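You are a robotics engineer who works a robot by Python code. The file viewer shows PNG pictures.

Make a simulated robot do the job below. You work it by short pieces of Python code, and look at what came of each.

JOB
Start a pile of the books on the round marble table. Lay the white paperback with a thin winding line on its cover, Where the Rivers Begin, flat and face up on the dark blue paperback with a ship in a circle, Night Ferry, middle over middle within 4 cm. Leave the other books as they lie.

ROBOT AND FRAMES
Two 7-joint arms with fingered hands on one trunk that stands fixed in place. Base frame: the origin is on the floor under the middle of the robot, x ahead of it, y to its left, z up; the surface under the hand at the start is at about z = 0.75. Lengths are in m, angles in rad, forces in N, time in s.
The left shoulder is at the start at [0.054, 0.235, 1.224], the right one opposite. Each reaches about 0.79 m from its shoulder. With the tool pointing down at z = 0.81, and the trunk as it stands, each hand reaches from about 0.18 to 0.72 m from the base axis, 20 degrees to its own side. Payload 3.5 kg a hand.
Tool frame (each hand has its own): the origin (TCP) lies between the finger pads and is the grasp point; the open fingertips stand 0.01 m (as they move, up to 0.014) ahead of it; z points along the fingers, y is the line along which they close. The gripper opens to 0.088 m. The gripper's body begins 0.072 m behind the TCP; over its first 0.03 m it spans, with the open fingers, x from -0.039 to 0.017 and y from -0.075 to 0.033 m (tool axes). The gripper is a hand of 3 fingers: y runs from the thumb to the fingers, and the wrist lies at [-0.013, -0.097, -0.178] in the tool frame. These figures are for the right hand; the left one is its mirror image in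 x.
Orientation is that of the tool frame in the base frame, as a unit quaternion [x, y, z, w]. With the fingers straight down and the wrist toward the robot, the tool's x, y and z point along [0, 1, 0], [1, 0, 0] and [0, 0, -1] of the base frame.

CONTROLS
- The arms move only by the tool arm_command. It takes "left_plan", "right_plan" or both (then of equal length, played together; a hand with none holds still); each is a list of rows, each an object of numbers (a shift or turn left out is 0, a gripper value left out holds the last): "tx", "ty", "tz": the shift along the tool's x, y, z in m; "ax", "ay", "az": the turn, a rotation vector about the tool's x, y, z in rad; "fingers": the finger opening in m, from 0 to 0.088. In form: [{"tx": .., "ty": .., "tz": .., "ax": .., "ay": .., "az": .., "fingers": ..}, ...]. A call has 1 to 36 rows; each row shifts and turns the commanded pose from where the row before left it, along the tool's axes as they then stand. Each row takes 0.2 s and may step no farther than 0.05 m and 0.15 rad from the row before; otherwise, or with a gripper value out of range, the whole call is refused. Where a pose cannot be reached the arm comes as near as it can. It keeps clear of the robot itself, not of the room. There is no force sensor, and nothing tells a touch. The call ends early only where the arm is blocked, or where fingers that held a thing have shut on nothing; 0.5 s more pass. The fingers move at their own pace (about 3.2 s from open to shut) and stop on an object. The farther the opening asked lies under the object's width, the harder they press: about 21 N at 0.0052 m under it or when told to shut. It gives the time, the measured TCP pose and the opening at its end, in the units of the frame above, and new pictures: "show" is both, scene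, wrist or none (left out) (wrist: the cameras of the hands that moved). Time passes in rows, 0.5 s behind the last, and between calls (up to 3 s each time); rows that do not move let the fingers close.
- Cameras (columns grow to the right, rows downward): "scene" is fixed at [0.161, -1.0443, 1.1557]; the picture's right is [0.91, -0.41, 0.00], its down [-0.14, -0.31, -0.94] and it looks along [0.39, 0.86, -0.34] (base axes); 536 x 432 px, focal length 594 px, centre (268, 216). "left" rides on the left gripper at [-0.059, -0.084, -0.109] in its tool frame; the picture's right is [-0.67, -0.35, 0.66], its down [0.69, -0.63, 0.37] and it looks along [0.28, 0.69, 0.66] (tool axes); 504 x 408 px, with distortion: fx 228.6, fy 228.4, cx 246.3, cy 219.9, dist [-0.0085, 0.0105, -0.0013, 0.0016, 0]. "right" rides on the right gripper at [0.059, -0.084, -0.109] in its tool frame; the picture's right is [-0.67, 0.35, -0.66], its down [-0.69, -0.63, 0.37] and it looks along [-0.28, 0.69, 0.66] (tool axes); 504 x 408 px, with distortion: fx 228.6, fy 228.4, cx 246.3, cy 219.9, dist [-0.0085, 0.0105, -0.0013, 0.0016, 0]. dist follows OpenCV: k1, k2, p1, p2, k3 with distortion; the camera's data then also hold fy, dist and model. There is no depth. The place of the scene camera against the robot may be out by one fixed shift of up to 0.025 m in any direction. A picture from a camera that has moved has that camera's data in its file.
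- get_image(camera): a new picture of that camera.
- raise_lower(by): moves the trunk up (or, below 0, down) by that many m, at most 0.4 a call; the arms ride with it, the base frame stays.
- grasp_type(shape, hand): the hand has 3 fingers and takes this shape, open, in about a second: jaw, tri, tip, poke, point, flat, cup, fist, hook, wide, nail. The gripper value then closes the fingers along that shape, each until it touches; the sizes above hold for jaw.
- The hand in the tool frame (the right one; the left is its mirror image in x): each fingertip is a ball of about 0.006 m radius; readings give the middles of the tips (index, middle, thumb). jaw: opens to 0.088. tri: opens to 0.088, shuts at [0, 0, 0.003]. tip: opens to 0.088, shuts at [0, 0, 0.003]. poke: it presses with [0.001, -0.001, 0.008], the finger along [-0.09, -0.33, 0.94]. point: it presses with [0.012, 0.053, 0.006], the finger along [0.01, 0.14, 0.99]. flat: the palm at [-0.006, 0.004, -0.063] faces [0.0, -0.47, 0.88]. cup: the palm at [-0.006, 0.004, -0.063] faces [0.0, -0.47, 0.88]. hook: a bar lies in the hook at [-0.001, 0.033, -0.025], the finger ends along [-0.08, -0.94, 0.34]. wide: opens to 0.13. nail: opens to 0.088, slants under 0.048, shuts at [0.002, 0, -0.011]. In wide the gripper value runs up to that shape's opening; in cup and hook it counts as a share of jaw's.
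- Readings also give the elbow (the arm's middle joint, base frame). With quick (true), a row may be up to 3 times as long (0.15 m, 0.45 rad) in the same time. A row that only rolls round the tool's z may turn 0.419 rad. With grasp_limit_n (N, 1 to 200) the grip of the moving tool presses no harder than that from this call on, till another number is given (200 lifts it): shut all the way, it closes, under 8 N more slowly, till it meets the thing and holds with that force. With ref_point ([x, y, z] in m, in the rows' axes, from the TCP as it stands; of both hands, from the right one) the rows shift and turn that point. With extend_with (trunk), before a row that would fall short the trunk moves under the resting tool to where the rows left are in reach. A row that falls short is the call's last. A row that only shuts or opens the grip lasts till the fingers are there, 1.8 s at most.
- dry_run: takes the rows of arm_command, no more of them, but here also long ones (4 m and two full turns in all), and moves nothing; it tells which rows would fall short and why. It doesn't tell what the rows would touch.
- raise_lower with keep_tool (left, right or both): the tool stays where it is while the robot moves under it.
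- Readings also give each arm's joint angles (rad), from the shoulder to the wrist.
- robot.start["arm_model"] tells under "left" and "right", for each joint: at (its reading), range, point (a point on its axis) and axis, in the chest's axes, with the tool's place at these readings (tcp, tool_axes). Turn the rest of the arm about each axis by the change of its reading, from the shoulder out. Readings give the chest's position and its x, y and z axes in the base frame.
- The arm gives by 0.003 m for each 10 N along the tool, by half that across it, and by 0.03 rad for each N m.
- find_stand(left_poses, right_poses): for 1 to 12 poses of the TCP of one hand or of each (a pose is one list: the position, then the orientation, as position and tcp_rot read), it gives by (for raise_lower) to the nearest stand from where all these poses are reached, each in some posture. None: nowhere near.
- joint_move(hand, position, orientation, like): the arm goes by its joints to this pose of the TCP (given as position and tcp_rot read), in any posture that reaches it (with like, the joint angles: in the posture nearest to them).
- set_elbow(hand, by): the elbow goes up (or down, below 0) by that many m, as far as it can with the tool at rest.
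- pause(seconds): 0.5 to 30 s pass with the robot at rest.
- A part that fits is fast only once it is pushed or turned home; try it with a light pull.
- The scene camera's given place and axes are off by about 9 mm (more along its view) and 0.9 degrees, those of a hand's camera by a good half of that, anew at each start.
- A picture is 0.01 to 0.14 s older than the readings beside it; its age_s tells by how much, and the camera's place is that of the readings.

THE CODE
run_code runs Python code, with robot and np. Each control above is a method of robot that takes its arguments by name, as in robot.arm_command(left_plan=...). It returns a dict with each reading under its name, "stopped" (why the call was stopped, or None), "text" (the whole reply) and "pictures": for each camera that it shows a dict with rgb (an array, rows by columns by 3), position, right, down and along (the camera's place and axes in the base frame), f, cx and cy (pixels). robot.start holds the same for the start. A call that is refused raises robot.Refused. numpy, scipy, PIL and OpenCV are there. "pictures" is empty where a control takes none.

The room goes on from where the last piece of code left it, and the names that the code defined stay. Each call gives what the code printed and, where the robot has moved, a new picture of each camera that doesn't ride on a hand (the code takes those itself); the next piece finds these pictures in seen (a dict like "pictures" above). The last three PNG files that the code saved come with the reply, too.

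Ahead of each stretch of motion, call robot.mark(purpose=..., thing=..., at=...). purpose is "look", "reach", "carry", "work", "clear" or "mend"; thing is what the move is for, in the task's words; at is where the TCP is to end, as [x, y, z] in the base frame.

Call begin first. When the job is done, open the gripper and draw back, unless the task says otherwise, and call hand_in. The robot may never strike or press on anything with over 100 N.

Request:
begin()

```text
The code runs in /workdir/runs/start0.
time: 0.0
left_position: [0.5508, -0.1054, 1.0478]
left_tcp_rot: [0.707, 0.708, 0.0, -0.001]
left_finger_gap: 0.0876
left_shape: jaw
left_fingertips: [[-0.0049, 0.0492, 0.0012], [0.0087, 0.0505, 0.0028], [-0.0005, -0.0502, 0.001]]
left_joint angles: [1.47, 0.136, -0.963, 1.222, 1.25, -1.923, 1.822]
left_elbow: [0.345, 0.1708, 1.1713]
right_position: [0.2941, -0.3527, 0.9397]
right_tcp_rot: [0.707, 0.707, 0.001, -0.001]
right_finger_gap: 0.0875
right_shape: jaw
right_fingertips: [[0.0046, 0.0496, 0.0023], [-0.0085, 0.05, 0.0023], [-0.0007, -0.0494, 0.0003]]
right_joint angles: [-0.703, 1.665, 0.209, 2.513, 0.77, -0.941, 1.508]
right_elbow: [0.0059, -0.5385, 1.2436]
trunk travel left (down, up): [-0.286, 0.168]
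chest position: [-0.0051, -0.002, 1.2157]
chest axes: [[0.9969, -0.0003, -0.0786], [0.0004, 1.0, 0.0019], [0.0785, -0.0019, 0.9969]]
at 0 s; pictures: scene
```

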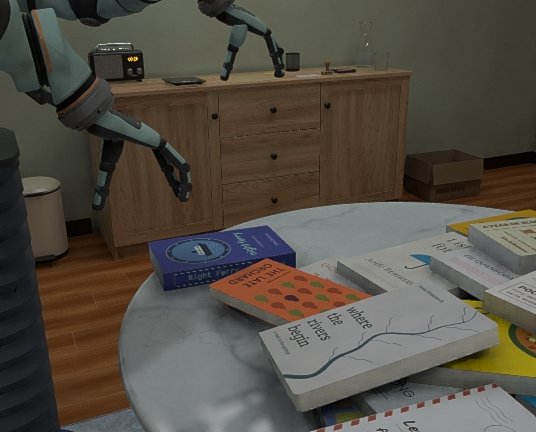

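```python
from PIL import Image
import cv2
print(robot.start.keys())
print(robot.start['arm_model'])
pics={}
for c in ['scene','left','right']:
    r=robot.get_image(camera=c)
    p=r['pictures'][c]; pics[c]=p
    print(c,{k:v for k,v in p.items() if k!='rgb'})
    im=Image.fromarray(p['rgb']); im.resize((im.width*2,im.height*2),Image.LANCZOS).save(f'{c}0.png')
print(r['text'])
```

```text
dict_keys(['stopped', 'text', 'time', 'left_position', 'left_tcp_rot', 'left_finger_gap', 'left_shape', 'left_fingertips', 'left_joint angles', 'left_elbow', 'right_position', 'right_tcp_rot', 'right_finger_gap', 'right_shape', 'right_fingertips', 'right_joint angles', 'right_elbow', 'trunk travel left (down, up)', 'chest position', 'chest axes', 'pictures', 'arm_model'])
{'left': {'at': [1.46939, 0.13683, -0.96412, 1.22191, 1.25035, -1.92423, 1.823], 'range': [[-1.15192, 2.96706], [-0.40143, 2.56563], [-2.56563, 2.56563], [0.03491, 2.51327], [-2.86234, 2.86234], [-2.86234, 2.86234], [-3.00197, 3.00197]], 'point': [[0.0379, 0.1753, -0.0043], [0.0577, 0.2374, 0.0128], [0.1464, 0.2261, 0.0], [0.3512, 0.1722, -0.0206], [0.4028, 0.0929, -0.0048], [0.4542, -0.0882, 0.0437], [0.4906, -0.0883, 0.0026]], 'axis': [[0.0005, -0.9559, -0.2937], [0.0994, -0.2922, 0.9512], [-0.9819, 0.1261, 0.1413], [-0.1735, -0.3005, -0.9379], [-0.2644, 0.9316, -0.2496], [-0.9593, 0.2158, -0.1824], [-0.6632, 0.0022, 0.7484]], 'slides': [False, False, False, False, False, False, False], 'tcp': [0.5648, -0.1014, -0.1258], 'tool_axes': [[0.0002, 1.0, -0.0028], [0.9969, 0.0, 0.0793], [0.0793, -0.0028, -0.9969]]}, 'right': {'at': [-0.70267, 1.66417, 0.20892, 2.51275, 0.77021, -0.94021, 1.50814], 'range': [[-1.15192, 2.96706], [-0.40143, 2.56563], [-2.56563, 2.56563], [0.03491, 2.51327], [-2.86234, 2.86234], [-2.86234,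 2.86234], [-3.00197, 3.00197]], 'point': [[0.0378, -0.1707, -0.0036], [0.025, -0.2367, 0.001], [0.0129, -0.3253, 0.0138], [0.0103, -0.5374, 0.0308], [0.0857, -0.4956, -0.0113], [0.207, -0.3622, -0.084], [0.2435, -0.3624, -0.1251]], 'axis': [[-0.0007, -0.9548, 0.2973], [-0.7644, 0.1923, 0.6154], [-0.133, -0.981, 0.1413], [0.4586, 0.0654, 0.8862], [0.6244, 0.6859, -0.3738], [0.9786, -0.0533, 0.1988], [0.6631, -0.0022, -0.7486]], 'slides': [False, False, False, False, False, False, False], 'tcp': [0.3177, -0.3501, -0.2536], 'tool_axes': [[-0.0002, 1.0, -0.0032], [0.9969, 0.0005, 0.0791], [0.0791, -0.0031, -0.9969]]}}
scene {'position': array([ 0.161 , -1.0443,  1.1557]), 'right': array([ 0.9104, -0.4137,  0.    ]), 'down': array([-0.1415, -0.3113, -0.9397]), 'along': array([ 0.3888,  0.8555, -0.3419]), 'f': 593.5, 'cx': 268.0, 'cy': 216.0, 'age_s': 0.061}
left {'position': array([ 0.4689, -0.1643,  1.158 ]), 'right': array([-0.3482, -0.6688, -0.6569]), 'down': array([-0.6291,  0.6863, -0.3652]), 'along': array([ 0.695 ,  0.2862, -0.6596]), 'f': 228.6, 'cx': 246.3, 'cy': 219.9, 'fy': 228.4, 'dist': array([-0.0085,  0.0105, -0.0013,  0.0016,  0.    ]), 'model': 'radial', 'age_s': 0.031}
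right {'position': array([ 0.2098, -0.2968,  1.049 ]), 'right': array([ 0.3505, -0.6703,  0.6541]), 'down': array([-0.629 , -0.6859, -0.3659]), 'along': array([ 0.694 , -0.2831, -0.662 ]), 'f': 228.6, 'cx': 246.3, 'cy': 219.9, 'fy': 228.4, 'dist': array([-0.0085,  0.0105, -0.0013,  0.0016,  0.    ]), 'model': 'radial', 'age_s': 0.032}
taken
at 0 s; pictures: scene0.png, left0.png, right0.png
```

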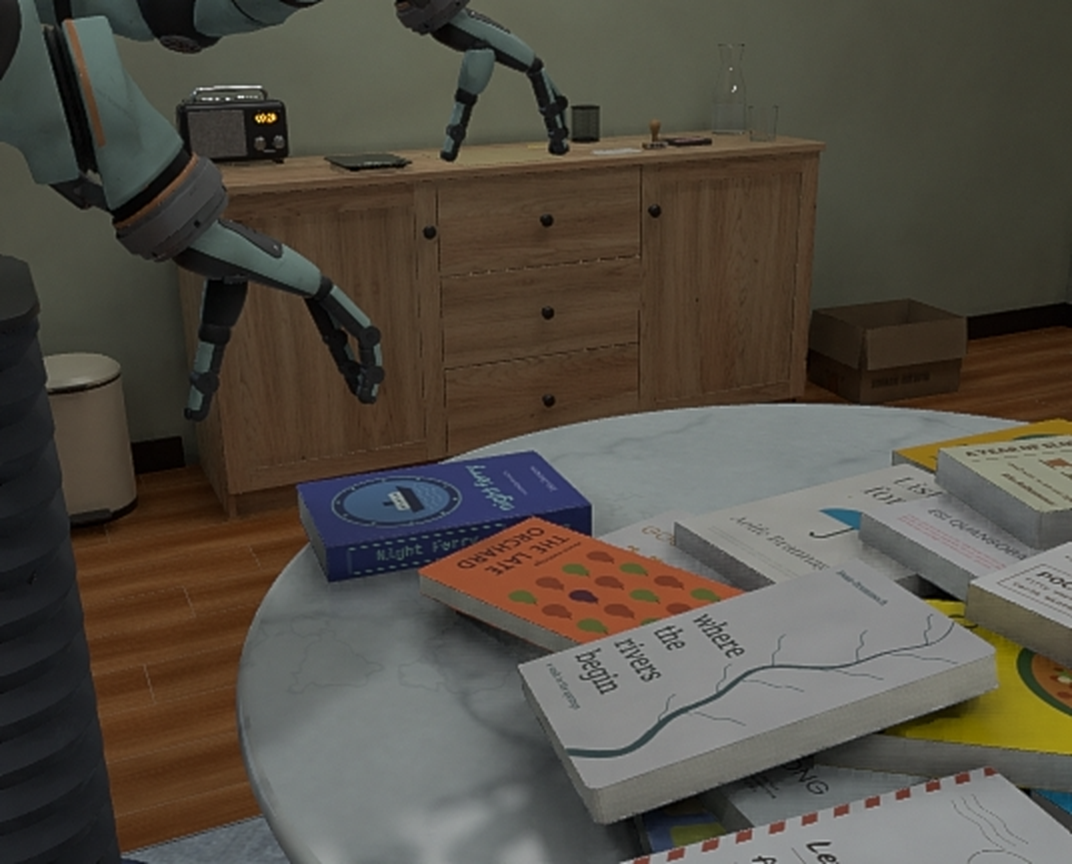

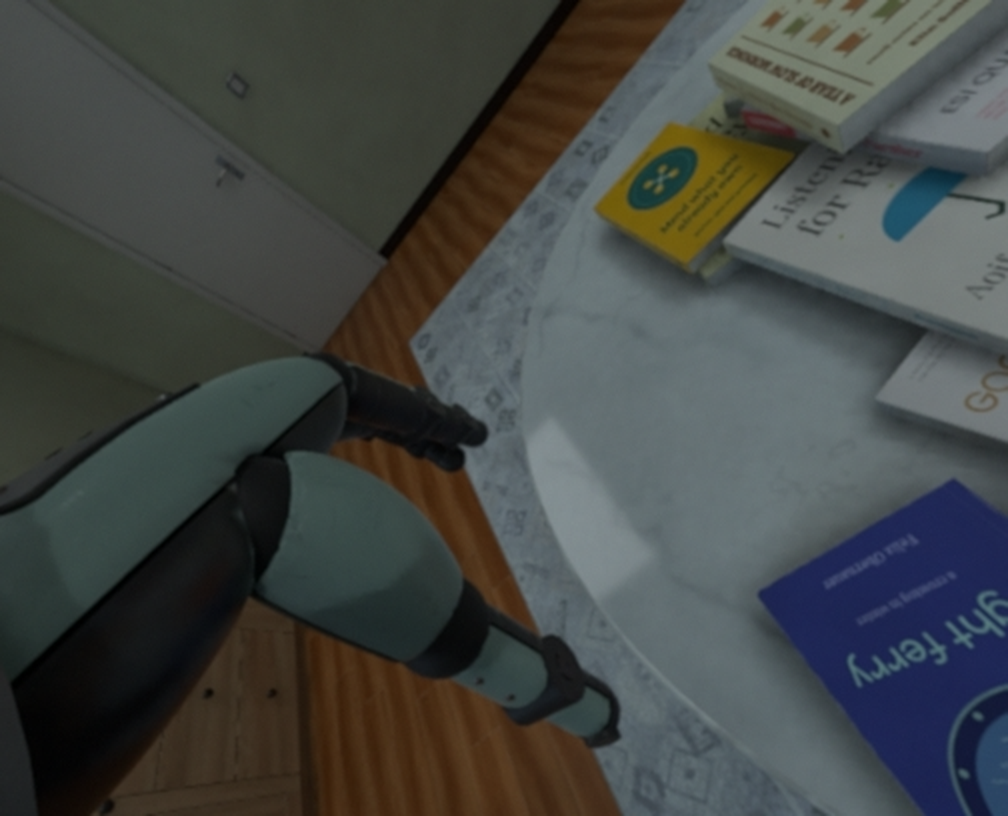

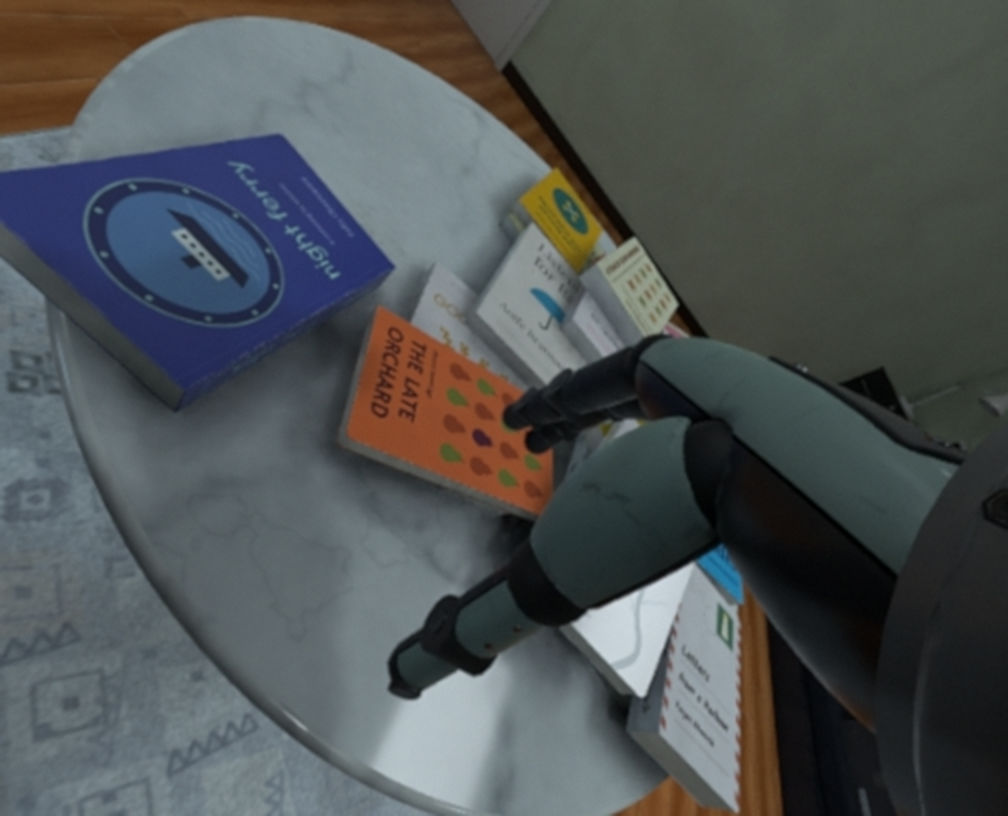

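```python
from PIL import ImageDraw
def crop(p,x0,y0,x1,y1,s,name,gain=1.0,step=10):
    a=np.clip(p['rgb'].astype(float)*gain,0,255).astype(np.uint8)
    im=Image.fromarray(a).crop((x0,y0,x1,y1)).resize(((x1-x0)*s,(y1-y0)*s),Image.BICUBIC)
    d=ImageDraw.Draw(im)
    for x in range((x0//step+1)*step,x1,step):
        X=(x-x0+.5)*s; d.line([X,0,X,6],fill='red'); 
        if x%(2*step)==0:d.text((X-8,8),str(x),fill='red')
    for y in range((y0//step+1)*step,y1,step):
        Y=(y-y0+.5)*s; d.line([0,Y,6,Y],fill='red'); 
        if y%(2*step)==0:d.text((8,Y-5),str(y),fill='red')
    im.save(name)
crop(pics['scene'],240,260,520,432,4,'a.png',1.4)
crop(pics['scene'],130,210,330,330,6,'b.png',1.6)
crop(pics['right'],250,250,400,408,6,'c.png',1.3)
```

```text
at 0 s; pictures: a.png, b.png, c.png
```

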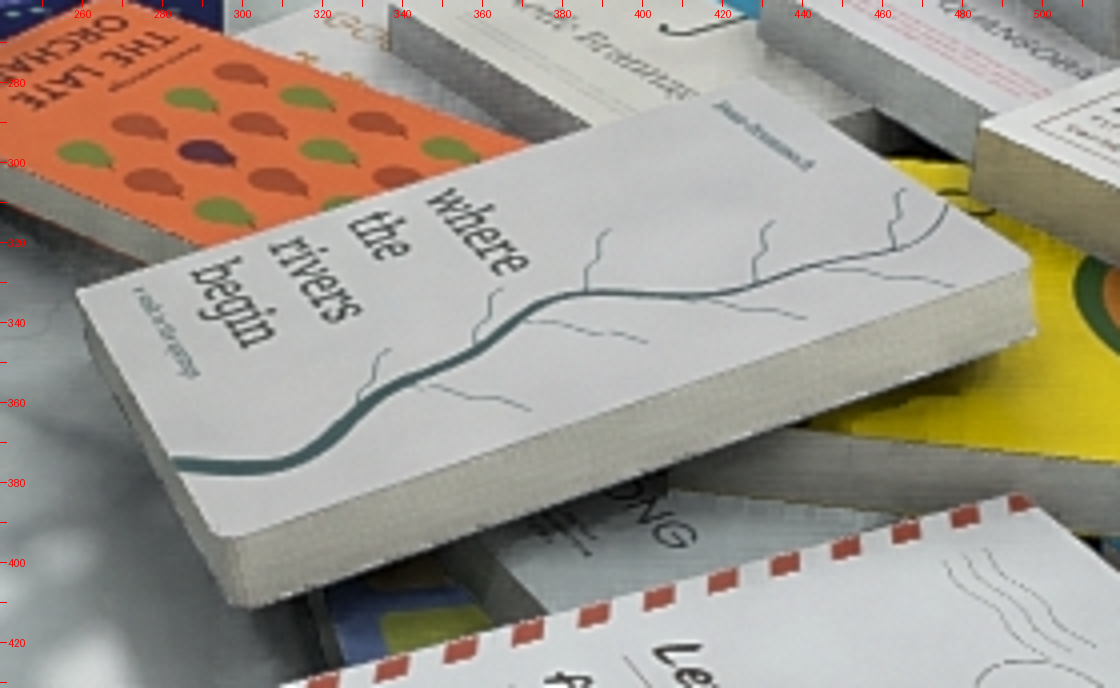

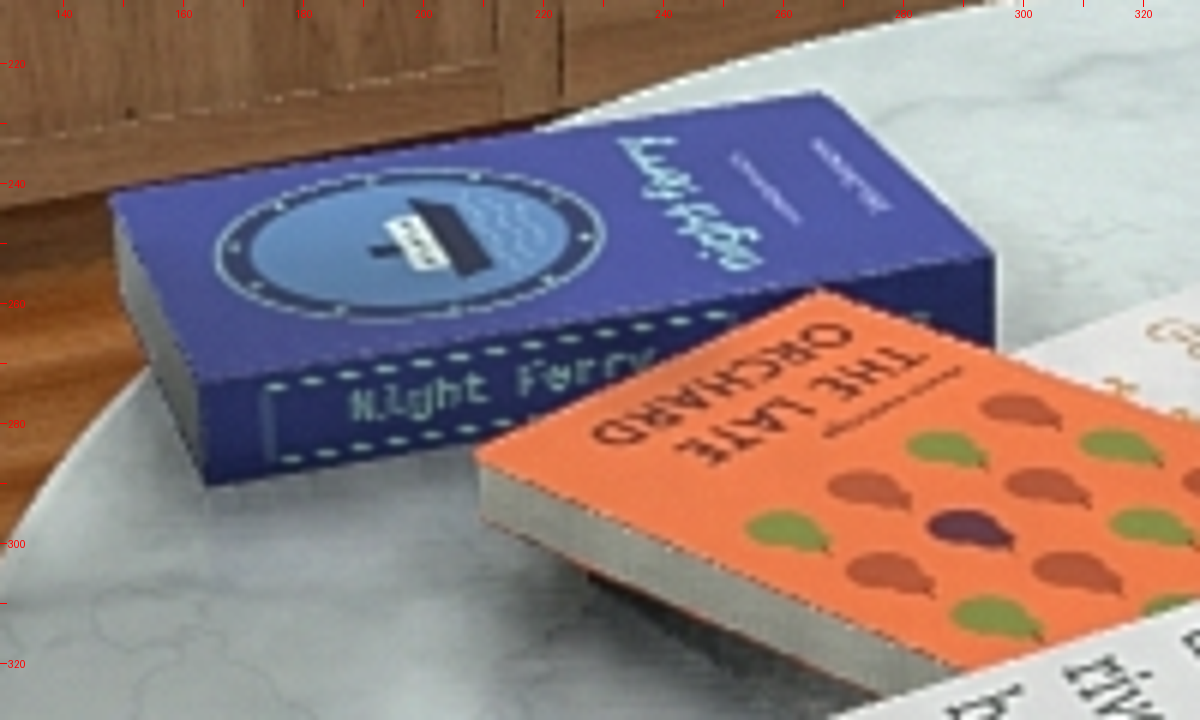

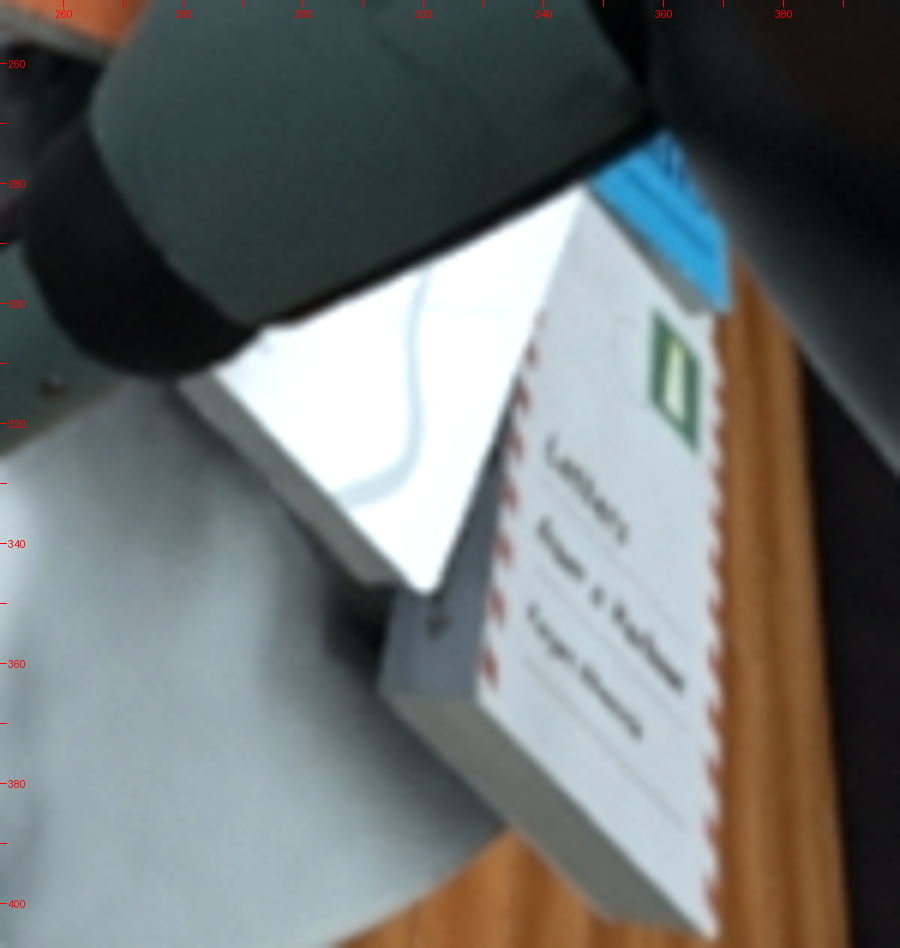

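```python
from scipy.spatial.transform import Rotation as Rot
from scipy.optimize import least_squares
def ray(p,u,v):
    if 'dist' in p:
        K=np.array([[p['f'],0,p['cx']],[0,p['fy'],p['cy']],[0,0,1]])
        x,y=cv2.undistortPoints(np.array([[[u,v]]],float),K,np.array(p['dist'],float))[0,0]
    else: x,y=(u-p['cx'])/p['f'],(v-p['cy'])/p['f']
    d=p['along']+x*p['right']+y*p['down']
    return np.array(p['position']),d/np.linalg.norm(d)
def proj(p,X):
    d=np.atleast_2d(X)-p['position']
    c=np.stack([d@p['right'],d@p['down'],d@p['along']],1)
    K=np.array([[p['f'],0,p['cx']],[0,p.get('fy',p['f']),p['cy']],[0,0,1]])
    return cv2.projectPoints(c,np.zeros(3),np.zeros(3),K,np.array(p.get('dist',np.zeros(5)),float))[0].reshape(-1,2)
def tri(obs):
    A=np.zeros((3,3));b=np.zeros(3);rs=[]
    for p,u,v in obs:
        o,d=ray(p,u,v);M=np.eye(3)-np.outer(d,d);A+=M;b+=M@o;rs.append((o,M))
    X=np.linalg.solve(A,b)
    return X,[round(float(np.linalg.norm(M@(X-o))),4) for o,M in rs]
def onz(p,u,v,z):
    o,d=ray(p,u,v);return o+d*(z-o[2])/d[2]
S,L,R_=pics['scene'],pics['left'],pics['right']
np.set_printoptions(precision=4,suppress=True)
pts={
 'NF_far_end_left':[(S,266,224.5),(L,379,297.5),(R_,141,67)],
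 'NF_far_end_right':[(S,295.3,251),(L,476.5,239),(R_,197.5,133)],
 'NF_near_right':[(S,163,273),(R_,92,195)],
 'NF_near_right_bot':[(S,164,290.5),(R_,89,205)],
 'OR_a':[(S,266,257.5),(R_,189.5,152.5)],
 'OR_b':[(S,209,285.5),(R_,171.5,218)],
 'W_b':[(S,296,395),(R_,320.5,349.5)],
 'W_b_bot':[(S,299.5,412),(R_,311,347)],
 'river':[(S,282,375),(R_,305,332)],
 'listen':[(S,337,261),(R_,237,157)],
 'yellow':[(S,446,225),(L,298,104),(R_,259.5,100)],
}
for k,o in pts.items(): print(k,*tri(o))
for side in ['left','right']:
    Rm=Rot.from_quat(robot.start[side+'_tcp_rot']).as_matrix()
    T=np.array(robot.start[side+'_position'])+np.array(robot.start[side+'_fingertips'])@Rm.T
    print(side,T,proj(S,T),proj(pics[side],T))
crop(S,80,150,210,220,8,'a.png',2)
crop(S,200,30,300,100,8,'b.png',2)
crop(R_,0,50,300,280,4,'c.png',1.5)
```

```text
NF_far_end_left [ 0.5686 -0.1192  0.7739] [0.0084, 0.0077, 0.0067]
NF_far_end_right [ 0.5601 -0.254   0.7754] [0.008, 0.0082, 0.0074]
NF_near_right [ 0.3529 -0.2307  0.7635] [0.0022, 0.0022]
NF_near_right_bot [ 0.3531 -0.2319  0.7349] [0.0013, 0.0013]
OR_a [ 0.5124 -0.2639  0.775 ] [0.0002, 0.0002]
OR_b [ 0.398  -0.3152  0.7714] [0.0021, 0.0021]
W_b [ 0.3781 -0.6285  0.8047] [0.0011, 0.0011]
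W_b_bot [ 0.3821 -0.6292  0.7848] [0.0007, 0.0007]
river [ 0.384  -0.5884  0.8009] [0.0004, 0.0004]
listen [ 0.6034 -0.3277  0.7778] [0.0001, 0.0001]
yellow [ 0.8984 -0.2665  0.7958] [0.0358, 0.0635, 0.0302]
left [[ 0.6    -0.1102  1.0465]
 [ 0.6013 -0.0966  1.0449]
 [ 0.5006 -0.106   1.0469]] [[275.8054  68.4943]
 [273.1104  68.6234]
 [219.7524  70.7443]] [[235.407  213.9934]
 [225.3039 225.3636]
 [293.1449 343.2046]]
right [[ 0.3437 -0.3481  0.9374]
 [ 0.3441 -0.3612  0.9374]
 [ 0.2447 -0.3534  0.9394]] [[170.5682 186.0101]
 [173.796  188.8535]
 [ 89.6466 195.8679]] [[256.7997 209.553 ]
 [267.5505 220.5582]
 [202.9479 334.7677]]
at 0 s; pictures: a.png, b.png, c.png
```

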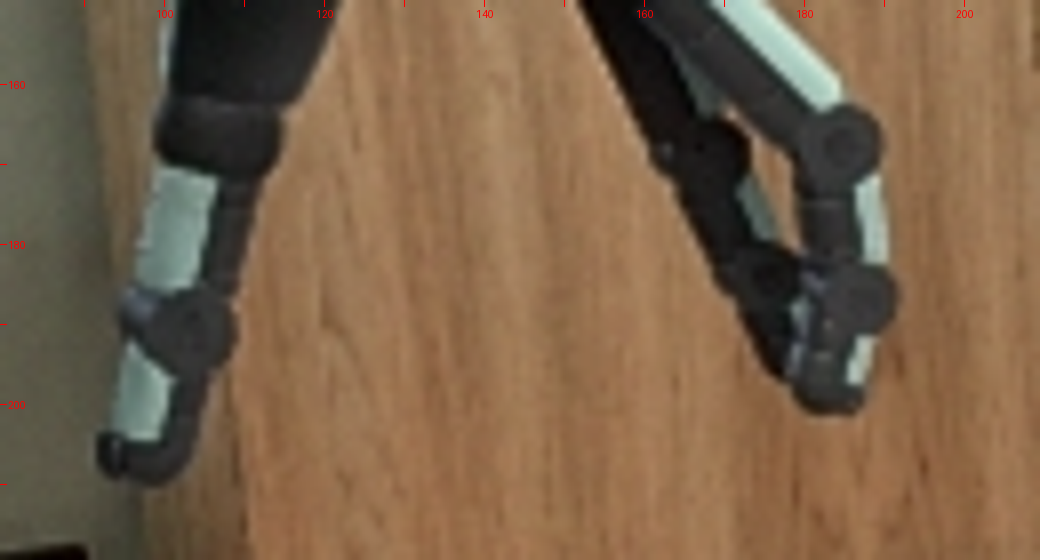

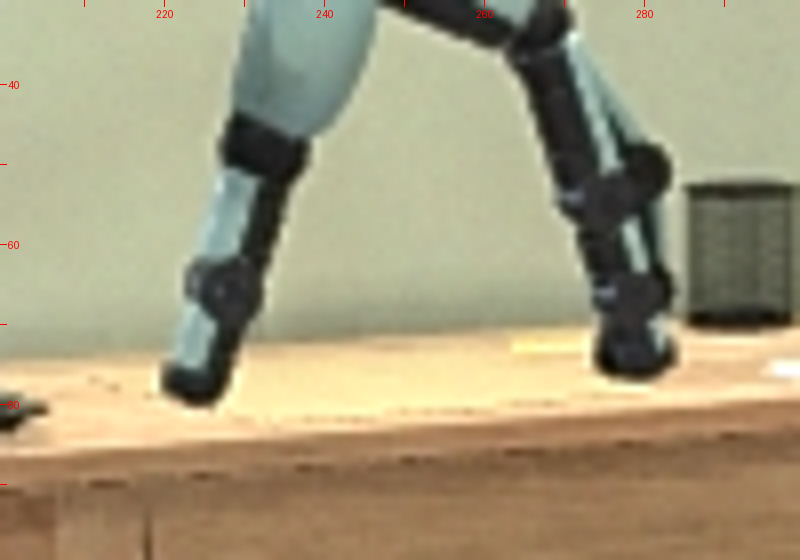

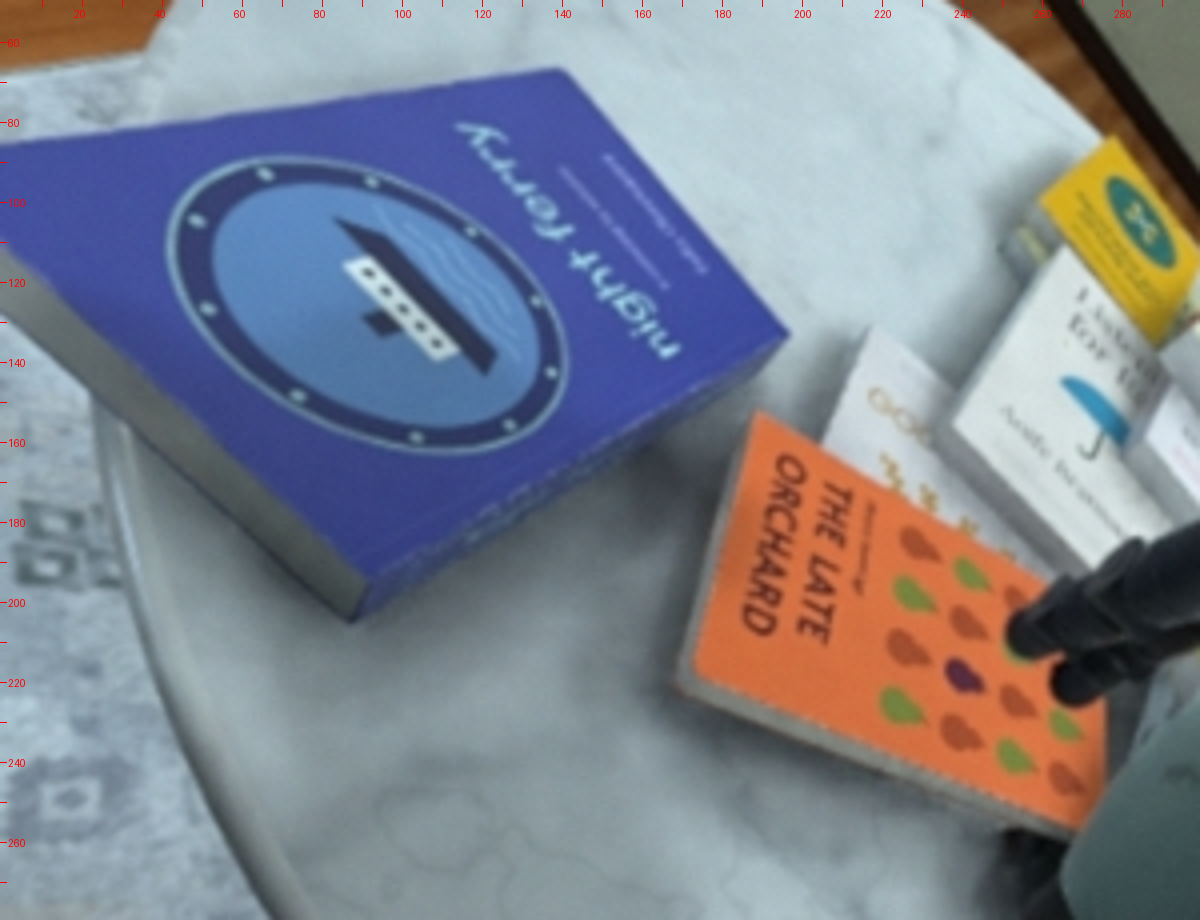

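```python
crop(L,340,220,504,408,6,'a.png',2)
crop(L,280,0,504,230,5,'b.png',1.8)
crop(R_,180,190,300,360,6,'c.png',1.5)
```

```text
at 0 s; pictures: a.png, b.png, c.png
```

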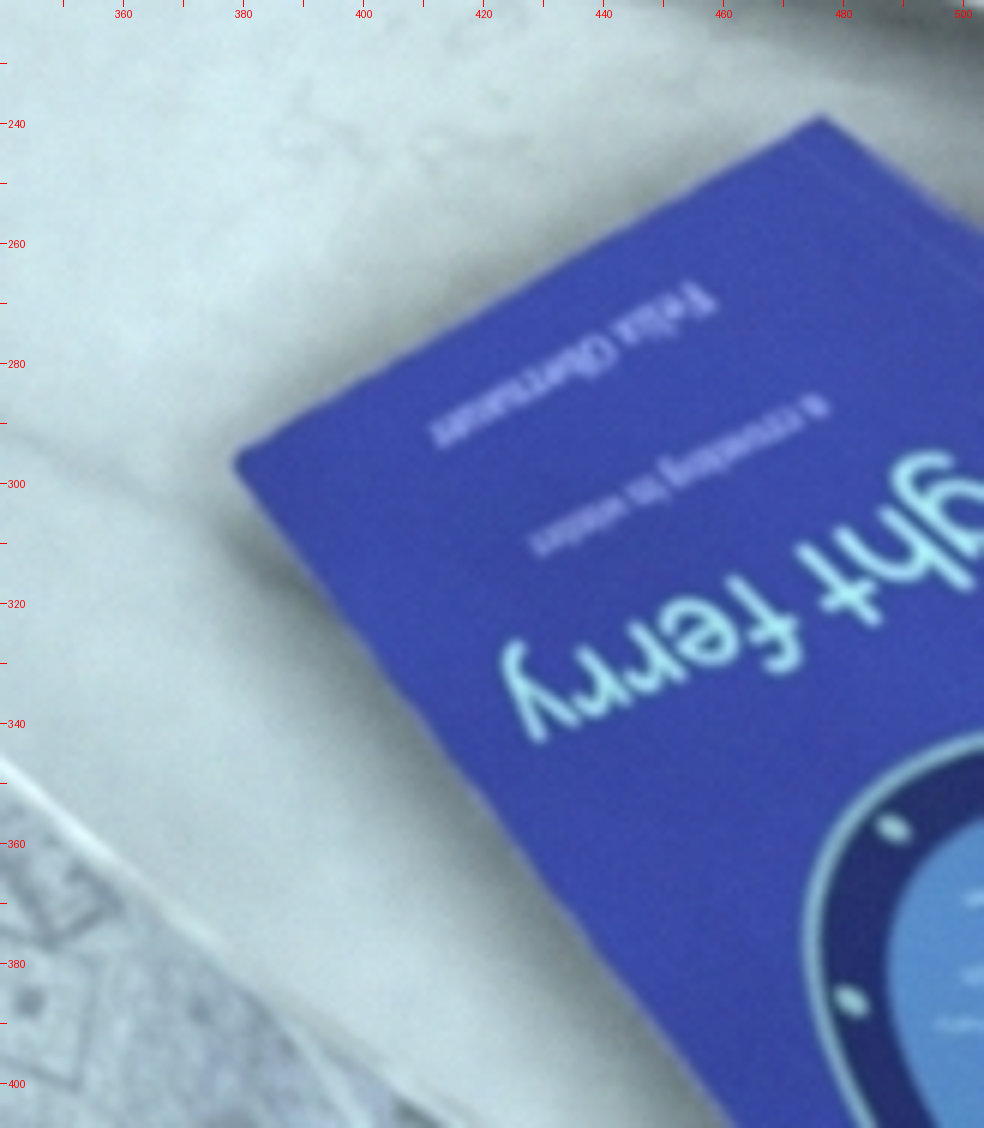

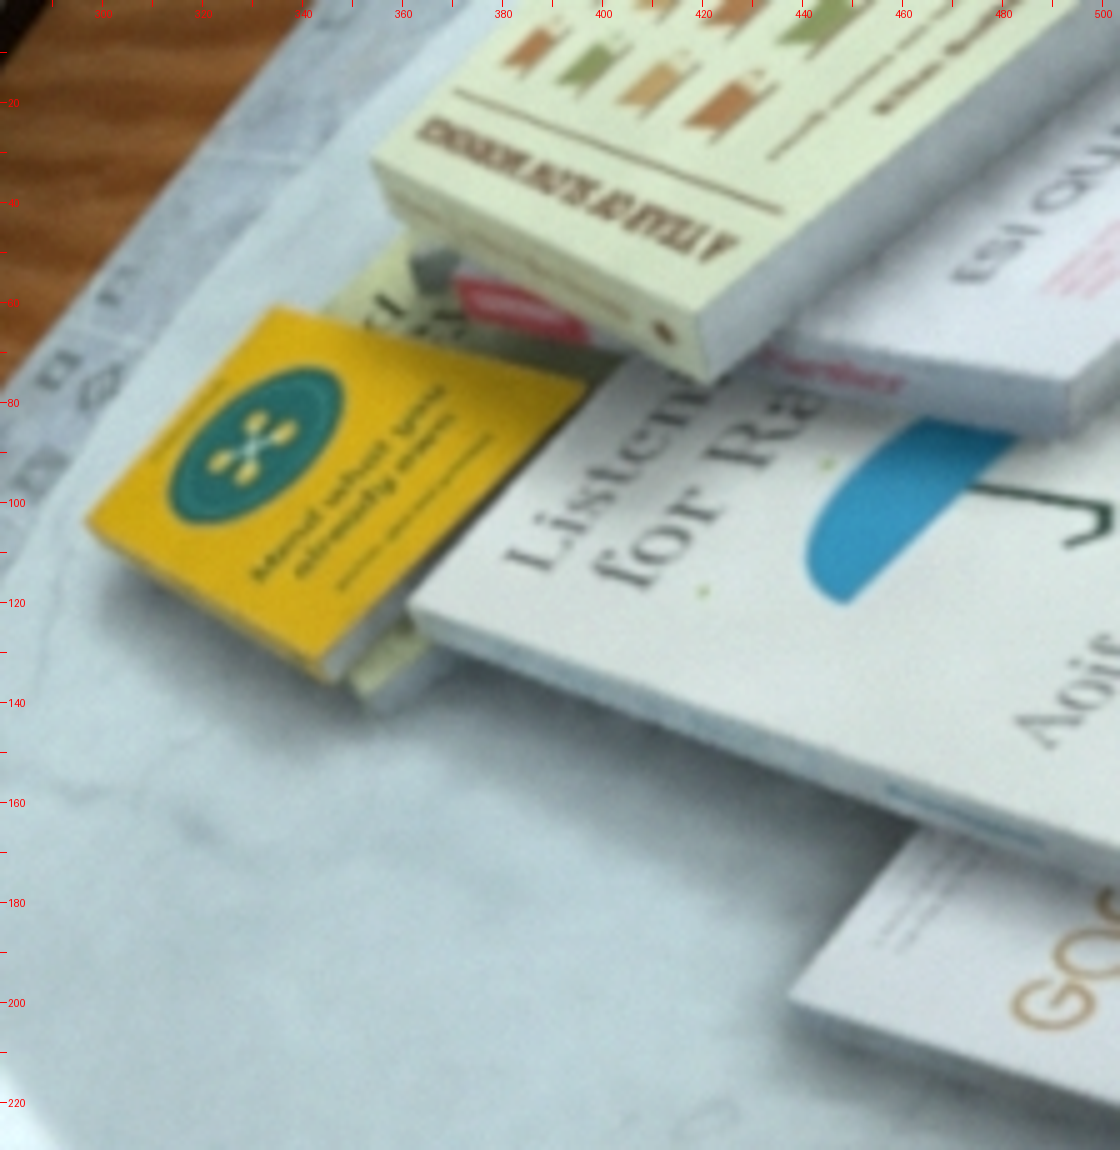

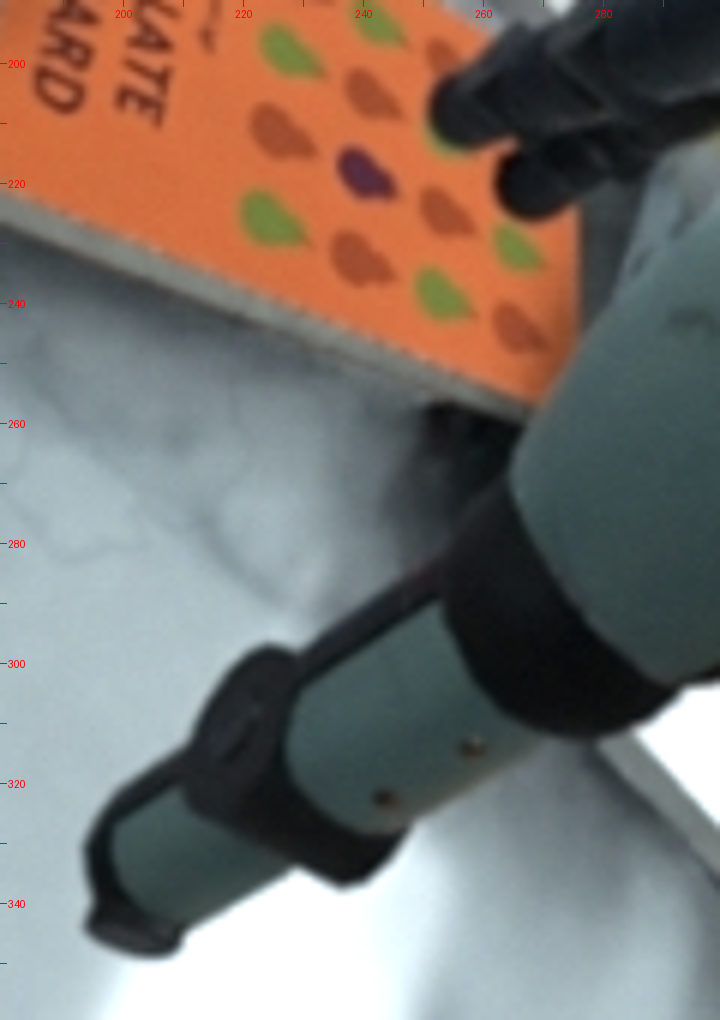

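```python
def adj(p,e):
    # e: shift(3), rot(3) in camera axes
    M=np.stack([p['right'],p['down'],p['along']],1)
    U,_,Vt=np.linalg.svd(M);M=U@Vt
    q=dict(p);q['position']=p['position']+M@e[:3]
    M2=M@Rot.from_rotvec(e[3:]).as_matrix()
    q['right'],q['down'],q['along']=M2.T
    return q
def tips(r,side):
    Rm=Rot.from_quat(r[side+'_tcp_rot']).as_matrix()
    return np.array(r[side+'_position'])+np.array(r[side+'_fingertips'])@Rm.T
views={'S':('scene',S),'L':('left',L),'R':('right',R_)}
TL,TR=tips(robot.start,'left'),tips(robot.start,'right')
known=[('S',TR[2],97.5,205.5),('S',TR[1],183,196.5),('S',TR[0],179.5,193),('S',TL[2],223.7,76.5),('S',TL[0],280.3,73.3),('S',TL[1],277,73.5),
('R',TR[0],256.5,208),('R',TR[1],267.5,220),('R',TR[2],203,334.5),('L',TL[0],237.5,216),('L',TL[1],227,229)]
feat={
 'NF_fl':[('S',266,224.3),('L',377.5,296),('R',140.5,66)],
 'NF_fr':[('S',295.3,251),('L',476.2,238.3),('R',197.3,132.7)],
 'NF_nr':[('S',163,273),('R',92,195)],
 'NF_nrb':[('S',164,290.5),('R',88,205)],
 'dot1':[('S',209,238.5),('L',481.3,386.2),('R',92.3,94.8)],
 'dot2':[('S',222.3,242.3),('L',488.2,357.4),('R',117.3,107.5)],
 'dot3':[('S',227,249),('R',133.3,124.7)],
 'dot4':[('S',175.7,243.7),('R',48.6,104.5)],
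 'dot5':[('S',186,261.3),('R',73.8,148.4)],
 'OR_a':[('S',266,257.5),('R',189,152)],
 'OR_b':[('S',208.5,285.5),('R',172,217)],
 'purple':[('S',290.5,297.5),('R',240,218)],
 'green':[('S',260.3,298),('R',224,225.6)],
 'river':[('S',282,375),('R',305,332)],
 'listen':[('S',336.5,261),('R',237,156)],
 'listen2':[('S',451,231.5),('L',361,119),('R',265,111.5)],
 'good':[('L',437,198.5),('R',217.5,130.5)],
 'yellow':[('S',446,225),('L',343,131),('R',259.5,99.5)],
 'yellow2':[('L',296.3,103.3),('R',278,83.3)],
 'umb':[('S',408.5,256),('L',448.3,120.3),('R',264.5,145)],
}
names=list(feat)
def BA(views,known,feat,extra=None):
    names=list(feat);cams=['scene','left','right']
    X0=np.array([tri([(views[v][1],a,b) for v,a,b in feat[n]])[0] for n in names])
    def res(x):
        E={c:x[6*i:6*i+6] for i,c in enumerate(cams)};X=x[18:].reshape(-1,3)
        V={v:adj(p,E[c]) for v,(c,p) in views.items()}
        r=[]
        for v,P,a,b in known:r+=list((proj(V[v],P)[0]-[a,b])/(1.0 if views[v][0]=='scene' else 2.0))
        for n,P in zip(names,X):
            for v,a,b in feat[n]:r+=list((proj(V[v],P)[0]-[a,b])/0.7)
        r+=list(E['scene']/[.01,.01,.014,.01,.01,.01])
        for c in cams[1:]:r+=list(E[c]/[.003,.003,.004,.006,.006,.006])
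        if extra:r+=extra(dict(zip(names,X)))
        return np.array(r)
    s=least_squares(res,np.r_[np.zeros(18),X0.ravel()],loss='soft_l1',x_scale=0.01)
    E={c:s.x[6*i:6*i+6] for i,c in enumerate(cams)}
    return E,dict(zip(names,s.x[18:].reshape(-1,3))),s
def extra(X):
    zs=np.array([X[n][2] for n in ['NF_fl','NF_fr','NF_nr','dot1','dot2','dot3','dot4','dot5']])
    return list((zs-zs.mean())/0.001)
E,X,s=BA(views,known,feat,extra)
print(E);print(np.round(s.fun,1))
for n in X:print(n,X[n])
S1=adj(S,E['scene']);R1=adj(R_,E['right'])
zN=X['dot1'][2]
print('NF nl',onz(S1,147.5,241,zN))
```

```text
{'scene': array([-0.0102, -0.009 ,  0.0005, -0.0004,  0.0003,  0.0112]), 'left': array([-0.001 , -0.0023,  0.0096, -0.0058, -0.0045,  0.0023]), 'right': array([-0.0001,  0.    ,  0.0002, -0.0057,  0.0023,  0.0092])}
[  0.4  -0.3  -1.4   0.4  -1.3   1.    0.5  -0.1  -0.3   0.    0.3  -0.1
  -0.1   0.1  -0.2  -0.5   0.3  -0.4  -0.1  -0.3  -0.2  -0.8   0.7  -0.
  -0.2   0.4  -0.3   0.5   0.    0.5  -0.1   0.1   0.   -0.1  -0.2   0.3
   0.1  -0.2   0.7  -0.4  -0.3   0.4  -0.4   0.4   0.   -0.2  -0.   -0.2
   0.1   0.2   0.3  -0.3  -0.3  -0.5   0.2  -0.2  -0.2   0.2   0.4  -0.1
  -0.2   0.2 -17.8  -4.3   0.8  -0.1  -0.    0.1   0.1  -0.1  -0.2   0.2
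   0.2  -0.2   0.1  -0.1  -0.1   0.1   0.2  -0.2  -0.2   0.2   0.3  -0.3
  -0.4   0.5  -0.1   0.1   0.1  -0.1   0.1   0.3   0.2   0.7   1.8  -0.6
  -0.1   0.3   0.4   0.1  -0.4   0.2  -0.5  -0.5  -0.    0.3  -0.    0.1
   0.1   0.    0.4  -0.4   0.2   0.2  -0.4   0.1  -1.   -0.9   0.   -0.
   0.    1.1  -0.3  -0.8   2.4  -1.   -0.8   0.4  -0.    0.    0.   -1.
   0.4   1.5   0.6   0.6   0.3   0.3   0.    0.1   0.3  -2.2]
NF_fl [ 0.5683 -0.1169  0.7803]
NF_fr [ 0.5591 -0.2499  0.7802]
NF_nr [ 0.3433 -0.2352  0.7799]
NF_nrb [ 0.3438 -0.2355  0.7515]
dot1 [ 0.4508 -0.1359  0.7799]
dot2 [ 0.4664 -0.1609  0.7797]
dot3 [ 0.4637 -0.1904  0.7798]
dot4 [ 0.394  -0.1322  0.7799]
dot5 [ 0.3747 -0.1835  0.7774]
OR_a [ 0.4993 -0.2666  0.7877]
OR_b [ 0.3878 -0.3149  0.7855]
purple [ 0.4754 -0.399   0.7867]
green [ 0.4384 -0.3822  0.7865]
river [ 0.375  -0.5796  0.8081]
listen [ 0.5891 -0.3285  0.789 ]
listen2 [ 0.825  -0.3115  0.7901]
good [ 0.629  -0.2683  0.7684]
yellow [ 0.8412 -0.2792  0.7881]
yellow2 [ 1.0254 -0.2801  0.7919]
umb [ 0.6999 -0.3601  0.789 ]
NF nl [ 0.3535 -0.0993  0.7799]
at 0 s; pictures: none, as the robot has not moved
```

```python
feat.pop('dot5')
E,X,s=BA(views,known,feat,lambda X:list((lambda zs:(zs-zs.mean())/0.001)(np.array([X[n][2] for n in ['NF_fl','NF_fr','NF_nr','dot1','dot2','dot3','dot4']]))))
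S1=adj(S,E['scene']);R1=adj(R_,E['right'])
def box(x):
    c=x[:3];M=Rot.from_rotvec(x[3:6]).as_matrix();l,w,t=x[6:9]
    loc={'A':(-l/2,w/2,0),'B':(-l/2,-w/2,0),'C':(l/2,-w/2,0),'D':(l/2,w/2,0)}
    o={k:c+M@np.array(v) for k,v in loc.items()}
    o.update({k+'b':c+M@(np.array(v)-[0,0,t]) for k,v in loc.items()})
    return o
def ld(p,P,Q,u,v):
    o,d=ray(p,u,v);n=np.cross(P-o,Q-o);n/=np.linalg.norm(n);return n@d*p['f']
def resW(x):
    b=box(x);r=[]
    for p,k,u,v in [(S1,'A',258.2,331.8),(S1,'B',295.5,395.3),(S1,'C',498.5,324.7),(S1,'D',426,278),(S1,'Bb',299,412.5),(S1,'Cb',500,341.5),(R1,'B',320.8,350),(R1,'Bb',311,347.5)]:
        r+=list(proj(p,b[k])[0]-[u,v])
    r+=[ld(R1,b['A'],b['B'],285,311),ld(R1,b['B'],b['C'],346.5,281),ld(S1,b['A'],b['D'],371,295.7),ld(S1,b['C'],b['D'],461,299.5)]
    return np.array(r)
sw=least_squares(resW,[.48,-.56,.8,0,0,0,.2,.13,.02],x_scale=.01)
print(sw.x,sw.fun.round(1));W=box(sw.x)
for k in W:print(k,W[k],proj(R1,W[k]))
def ortho(p,z,name,x0=.2,x1=.8,y0=-.85,y1=-.05,res=0.0007,gain=1.4,polys=[]):
    xs=np.arange(x1,x0,-res);ys=np.arange(y1,y0,-res)
    G=np.stack(np.meshgrid(xs,ys,indexing='ij'),-1);P=np.c_[G.reshape(-1,2),np.full(G.shape[0]*G.shape[1],z)]
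    uv=proj(p,P).reshape(len(xs),len(ys),2).astype(np.float32)
    a=cv2.remap(p['rgb'],uv[...,0],uv[...,1],cv2.INTER_CUBIC)
    a[((P-p['position'])@p['along']<0.01).reshape(len(xs),len(ys))]=0
    im=Image.fromarray(np.clip(a*gain,0,255).astype(np.uint8));d=ImageDraw.Draw(im)
    for x in np.arange(np.ceil(x0*20)/20,x1,.05):
        d.text((2,(x1-x)/res-5),f'{x:.2f}',fill='red')
        for y in np.arange(np.ceil(y0*20)/20,y1,.05):
            U,V=(y1-y)/res,(x1-x)/res;d.line([U-3,V,U+3,V],fill='red');d.line([U,V-3,U,V+3],fill='red');d.text((U-12,2),f'{y:.2f}',fill='red')
    for pl in polys:d.line([((y1-q[1])/res,(x1-q[0])/res) for q in pl+pl[:1]],fill='lime')
    im.save(name)
ortho(S1,.805,'a.png')
print(tri([(R1,329.5,365.5),(S1,300,432)]))
for z in [.75,.77,.78,.79,.8]:print(z,onz(R1,329.5,365.5,z),onz(R1,312.5,364.5,z),onz(S1,493,382.5,z),onz(S1,310,430,z))
```

```text
[ 0.489  -0.5641  0.8242 -0.1116 -0.1682 -0.1569  0.2215  0.1438  0.0197] [-0.3  0.1 -0.4  0.1 -0.1 -0.1  0.4 -0.3 -0.   0.4  0.1  0.   0.1 -1.2
  0.8  0.1 -0.  -0.2  0.2  0.6]
A [ 0.393  -0.4774  0.7978] [[260.2524 284.9374]]
B [ 0.3693 -0.6186  0.8118] [[320.8746 348.8184]]
C [ 0.585  -0.6509  0.8506] [[356.9319 254.2556]]
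D [ 0.6087 -0.5097  0.8366] [[314.2881 204.9497]]
Ab [ 0.3961 -0.4798  0.7785] [[253.3898 286.4037]]
Bb [ 0.3724 -0.621   0.7925] [[311.7591 347.5617]]
Cb [ 0.5881 -0.6533  0.8313] [[349.0772 256.2532]]
Db [ 0.6118 -0.5121  0.8173] [[307.5451 208.5729]]
(array([ 0.3583, -0.6547,  0.8032]), [0.003, 0.003])
0.75 [ 0.3949 -0.7349  0.75  ] [ 0.373  -0.6834  0.75  ] [ 0.6226 -0.6213  0.75  ] [ 0.3954 -0.6021  0.75  ]
0.77 [ 0.3825 -0.7056  0.77  ] [ 0.362  -0.6575  0.77  ] [ 0.5998 -0.6414  0.77  ] [ 0.3836 -0.623   0.77  ]
0.78 [ 0.3763 -0.6909  0.78  ] [ 0.3566 -0.6446  0.78  ] [ 0.5885 -0.6514  0.78  ] [ 0.3777 -0.6335  0.78  ]
0.79 [ 0.3701 -0.6763  0.79  ] [ 0.3511 -0.6316  0.79  ] [ 0.5771 -0.6614  0.79  ] [ 0.3719 -0.644   0.79  ]
0.8 [ 0.3639 -0.6616  0.8   ] [ 0.3457 -0.6187  0.8   ] [ 0.5657 -0.6714  0.8   ] [ 0.366  -0.6545  0.8   ]
at 0 s; pictures: a.png
```

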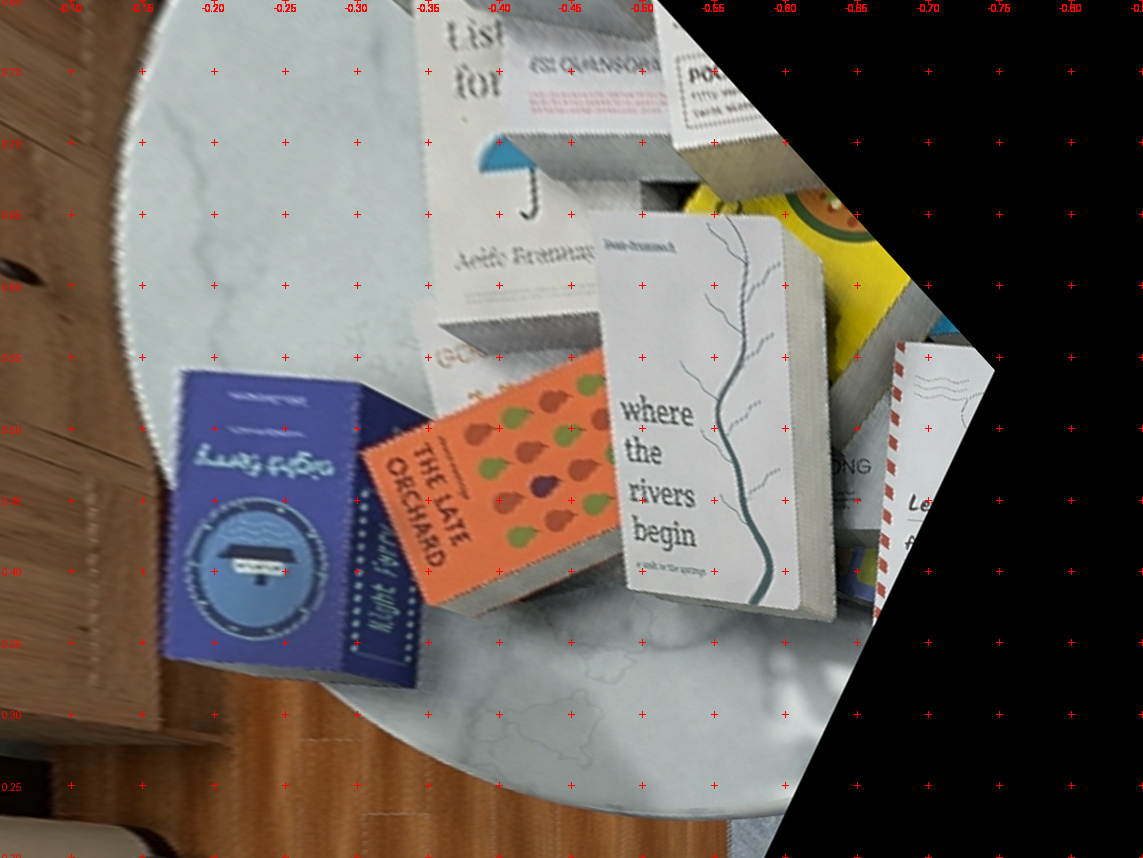

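```python
def gam(p,g=0.55):
    q=dict(p);q['rgb']=(255*(p['rgb']/255.)**g).astype(np.uint8);return q
crop(gam(S),280,350,440,432,7,'a.png',1.2)
crop(gam(R_),220,230,340,380,7,'b.png',1.3)
crop(gam(S),20,50,210,220,6,'c.png',1.2)
for z in [.75,.76,.77,.78,.79]:
    print(z,'bluegreen',onz(S1,320,408,z),onz(S1,324.5,425,z),'long',onz(S1,356,392,z),onz(S1,376,412,z),'dark',onz(R1,250,258,z))
def toolR(yaw,pitch,roll):
    # fingers forward, thumb on top; yaw left +, pitch up +, roll: right side up +
    B=Rot.from_euler('ZYX',[yaw,-pitch,-roll],degrees=True).as_matrix()
    return Rot.from_matrix(np.stack([-B[:,1],-B[:,2],B[:,0]],1))
print(Rot.from_rotvec(sw.x[3:6]).as_euler('ZYX',degrees=True))
Rg=toolR(-8.5,5,5.7)
poses=[list(p)+list(R.as_quat()) for p,R in [([.32,-.54,.80],Rg),([.42,-.555,.80],Rg),([.41,-.55,.9],Rg),([.34,-.167,.87],toolR(-4,8,0)),([.34,-.167,.79],toolR(-4,0,0)),([.27,-.16,.79],toolR(-4,0,0))]]
print(robot.find_stand(right_poses=poses)['text'])
for p in poses:print(robot.find_stand(right_poses=[p])['text'])
```

```text
0.75 bluegreen [ 0.4217 -0.576   0.75  ] [ 0.4125 -0.6018  0.75  ] long [ 0.4718 -0.5691  0.75  ] [ 0.4723 -0.6073  0.75  ] dark [ 0.4574 -0.4698  0.75  ]
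0.76 bluegreen [ 0.4152 -0.5871  0.76  ] [ 0.4062 -0.6123  0.76  ] long [ 0.4641 -0.5803  0.76  ] [ 0.4646 -0.6177  0.76  ] dark [ 0.4491 -0.464   0.76  ]
0.77 bluegreen [ 0.4087 -0.5983  0.77  ] [ 0.4    -0.6228  0.77  ] long [ 0.4563 -0.5916  0.77  ] [ 0.4569 -0.6281  0.77  ] dark [ 0.4408 -0.4582  0.77  ]
0.78 bluegreen [ 0.4022 -0.6094  0.78  ] [ 0.3937 -0.6333  0.78  ] long [ 0.4486 -0.6029  0.78  ] [ 0.4491 -0.6384  0.78  ] dark [ 0.4325 -0.4524  0.78  ]
0.79 bluegreen [ 0.3957 -0.6205  0.79  ] [ 0.3874 -0.6438  0.79  ] long [ 0.4409 -0.6142  0.79  ] [ 0.4414 -0.6488  0.79  ] dark [ 0.4242 -0.4466  0.79  ]
[ -8.5195 -10.0828  -5.6688]
by: 0.0
by: 0.0
by: -0.1
by: 0.0
by: 0.0
by: 0.0
by: 0.0
at 0 s; pictures: scene, a.png, b.png, c.png
```

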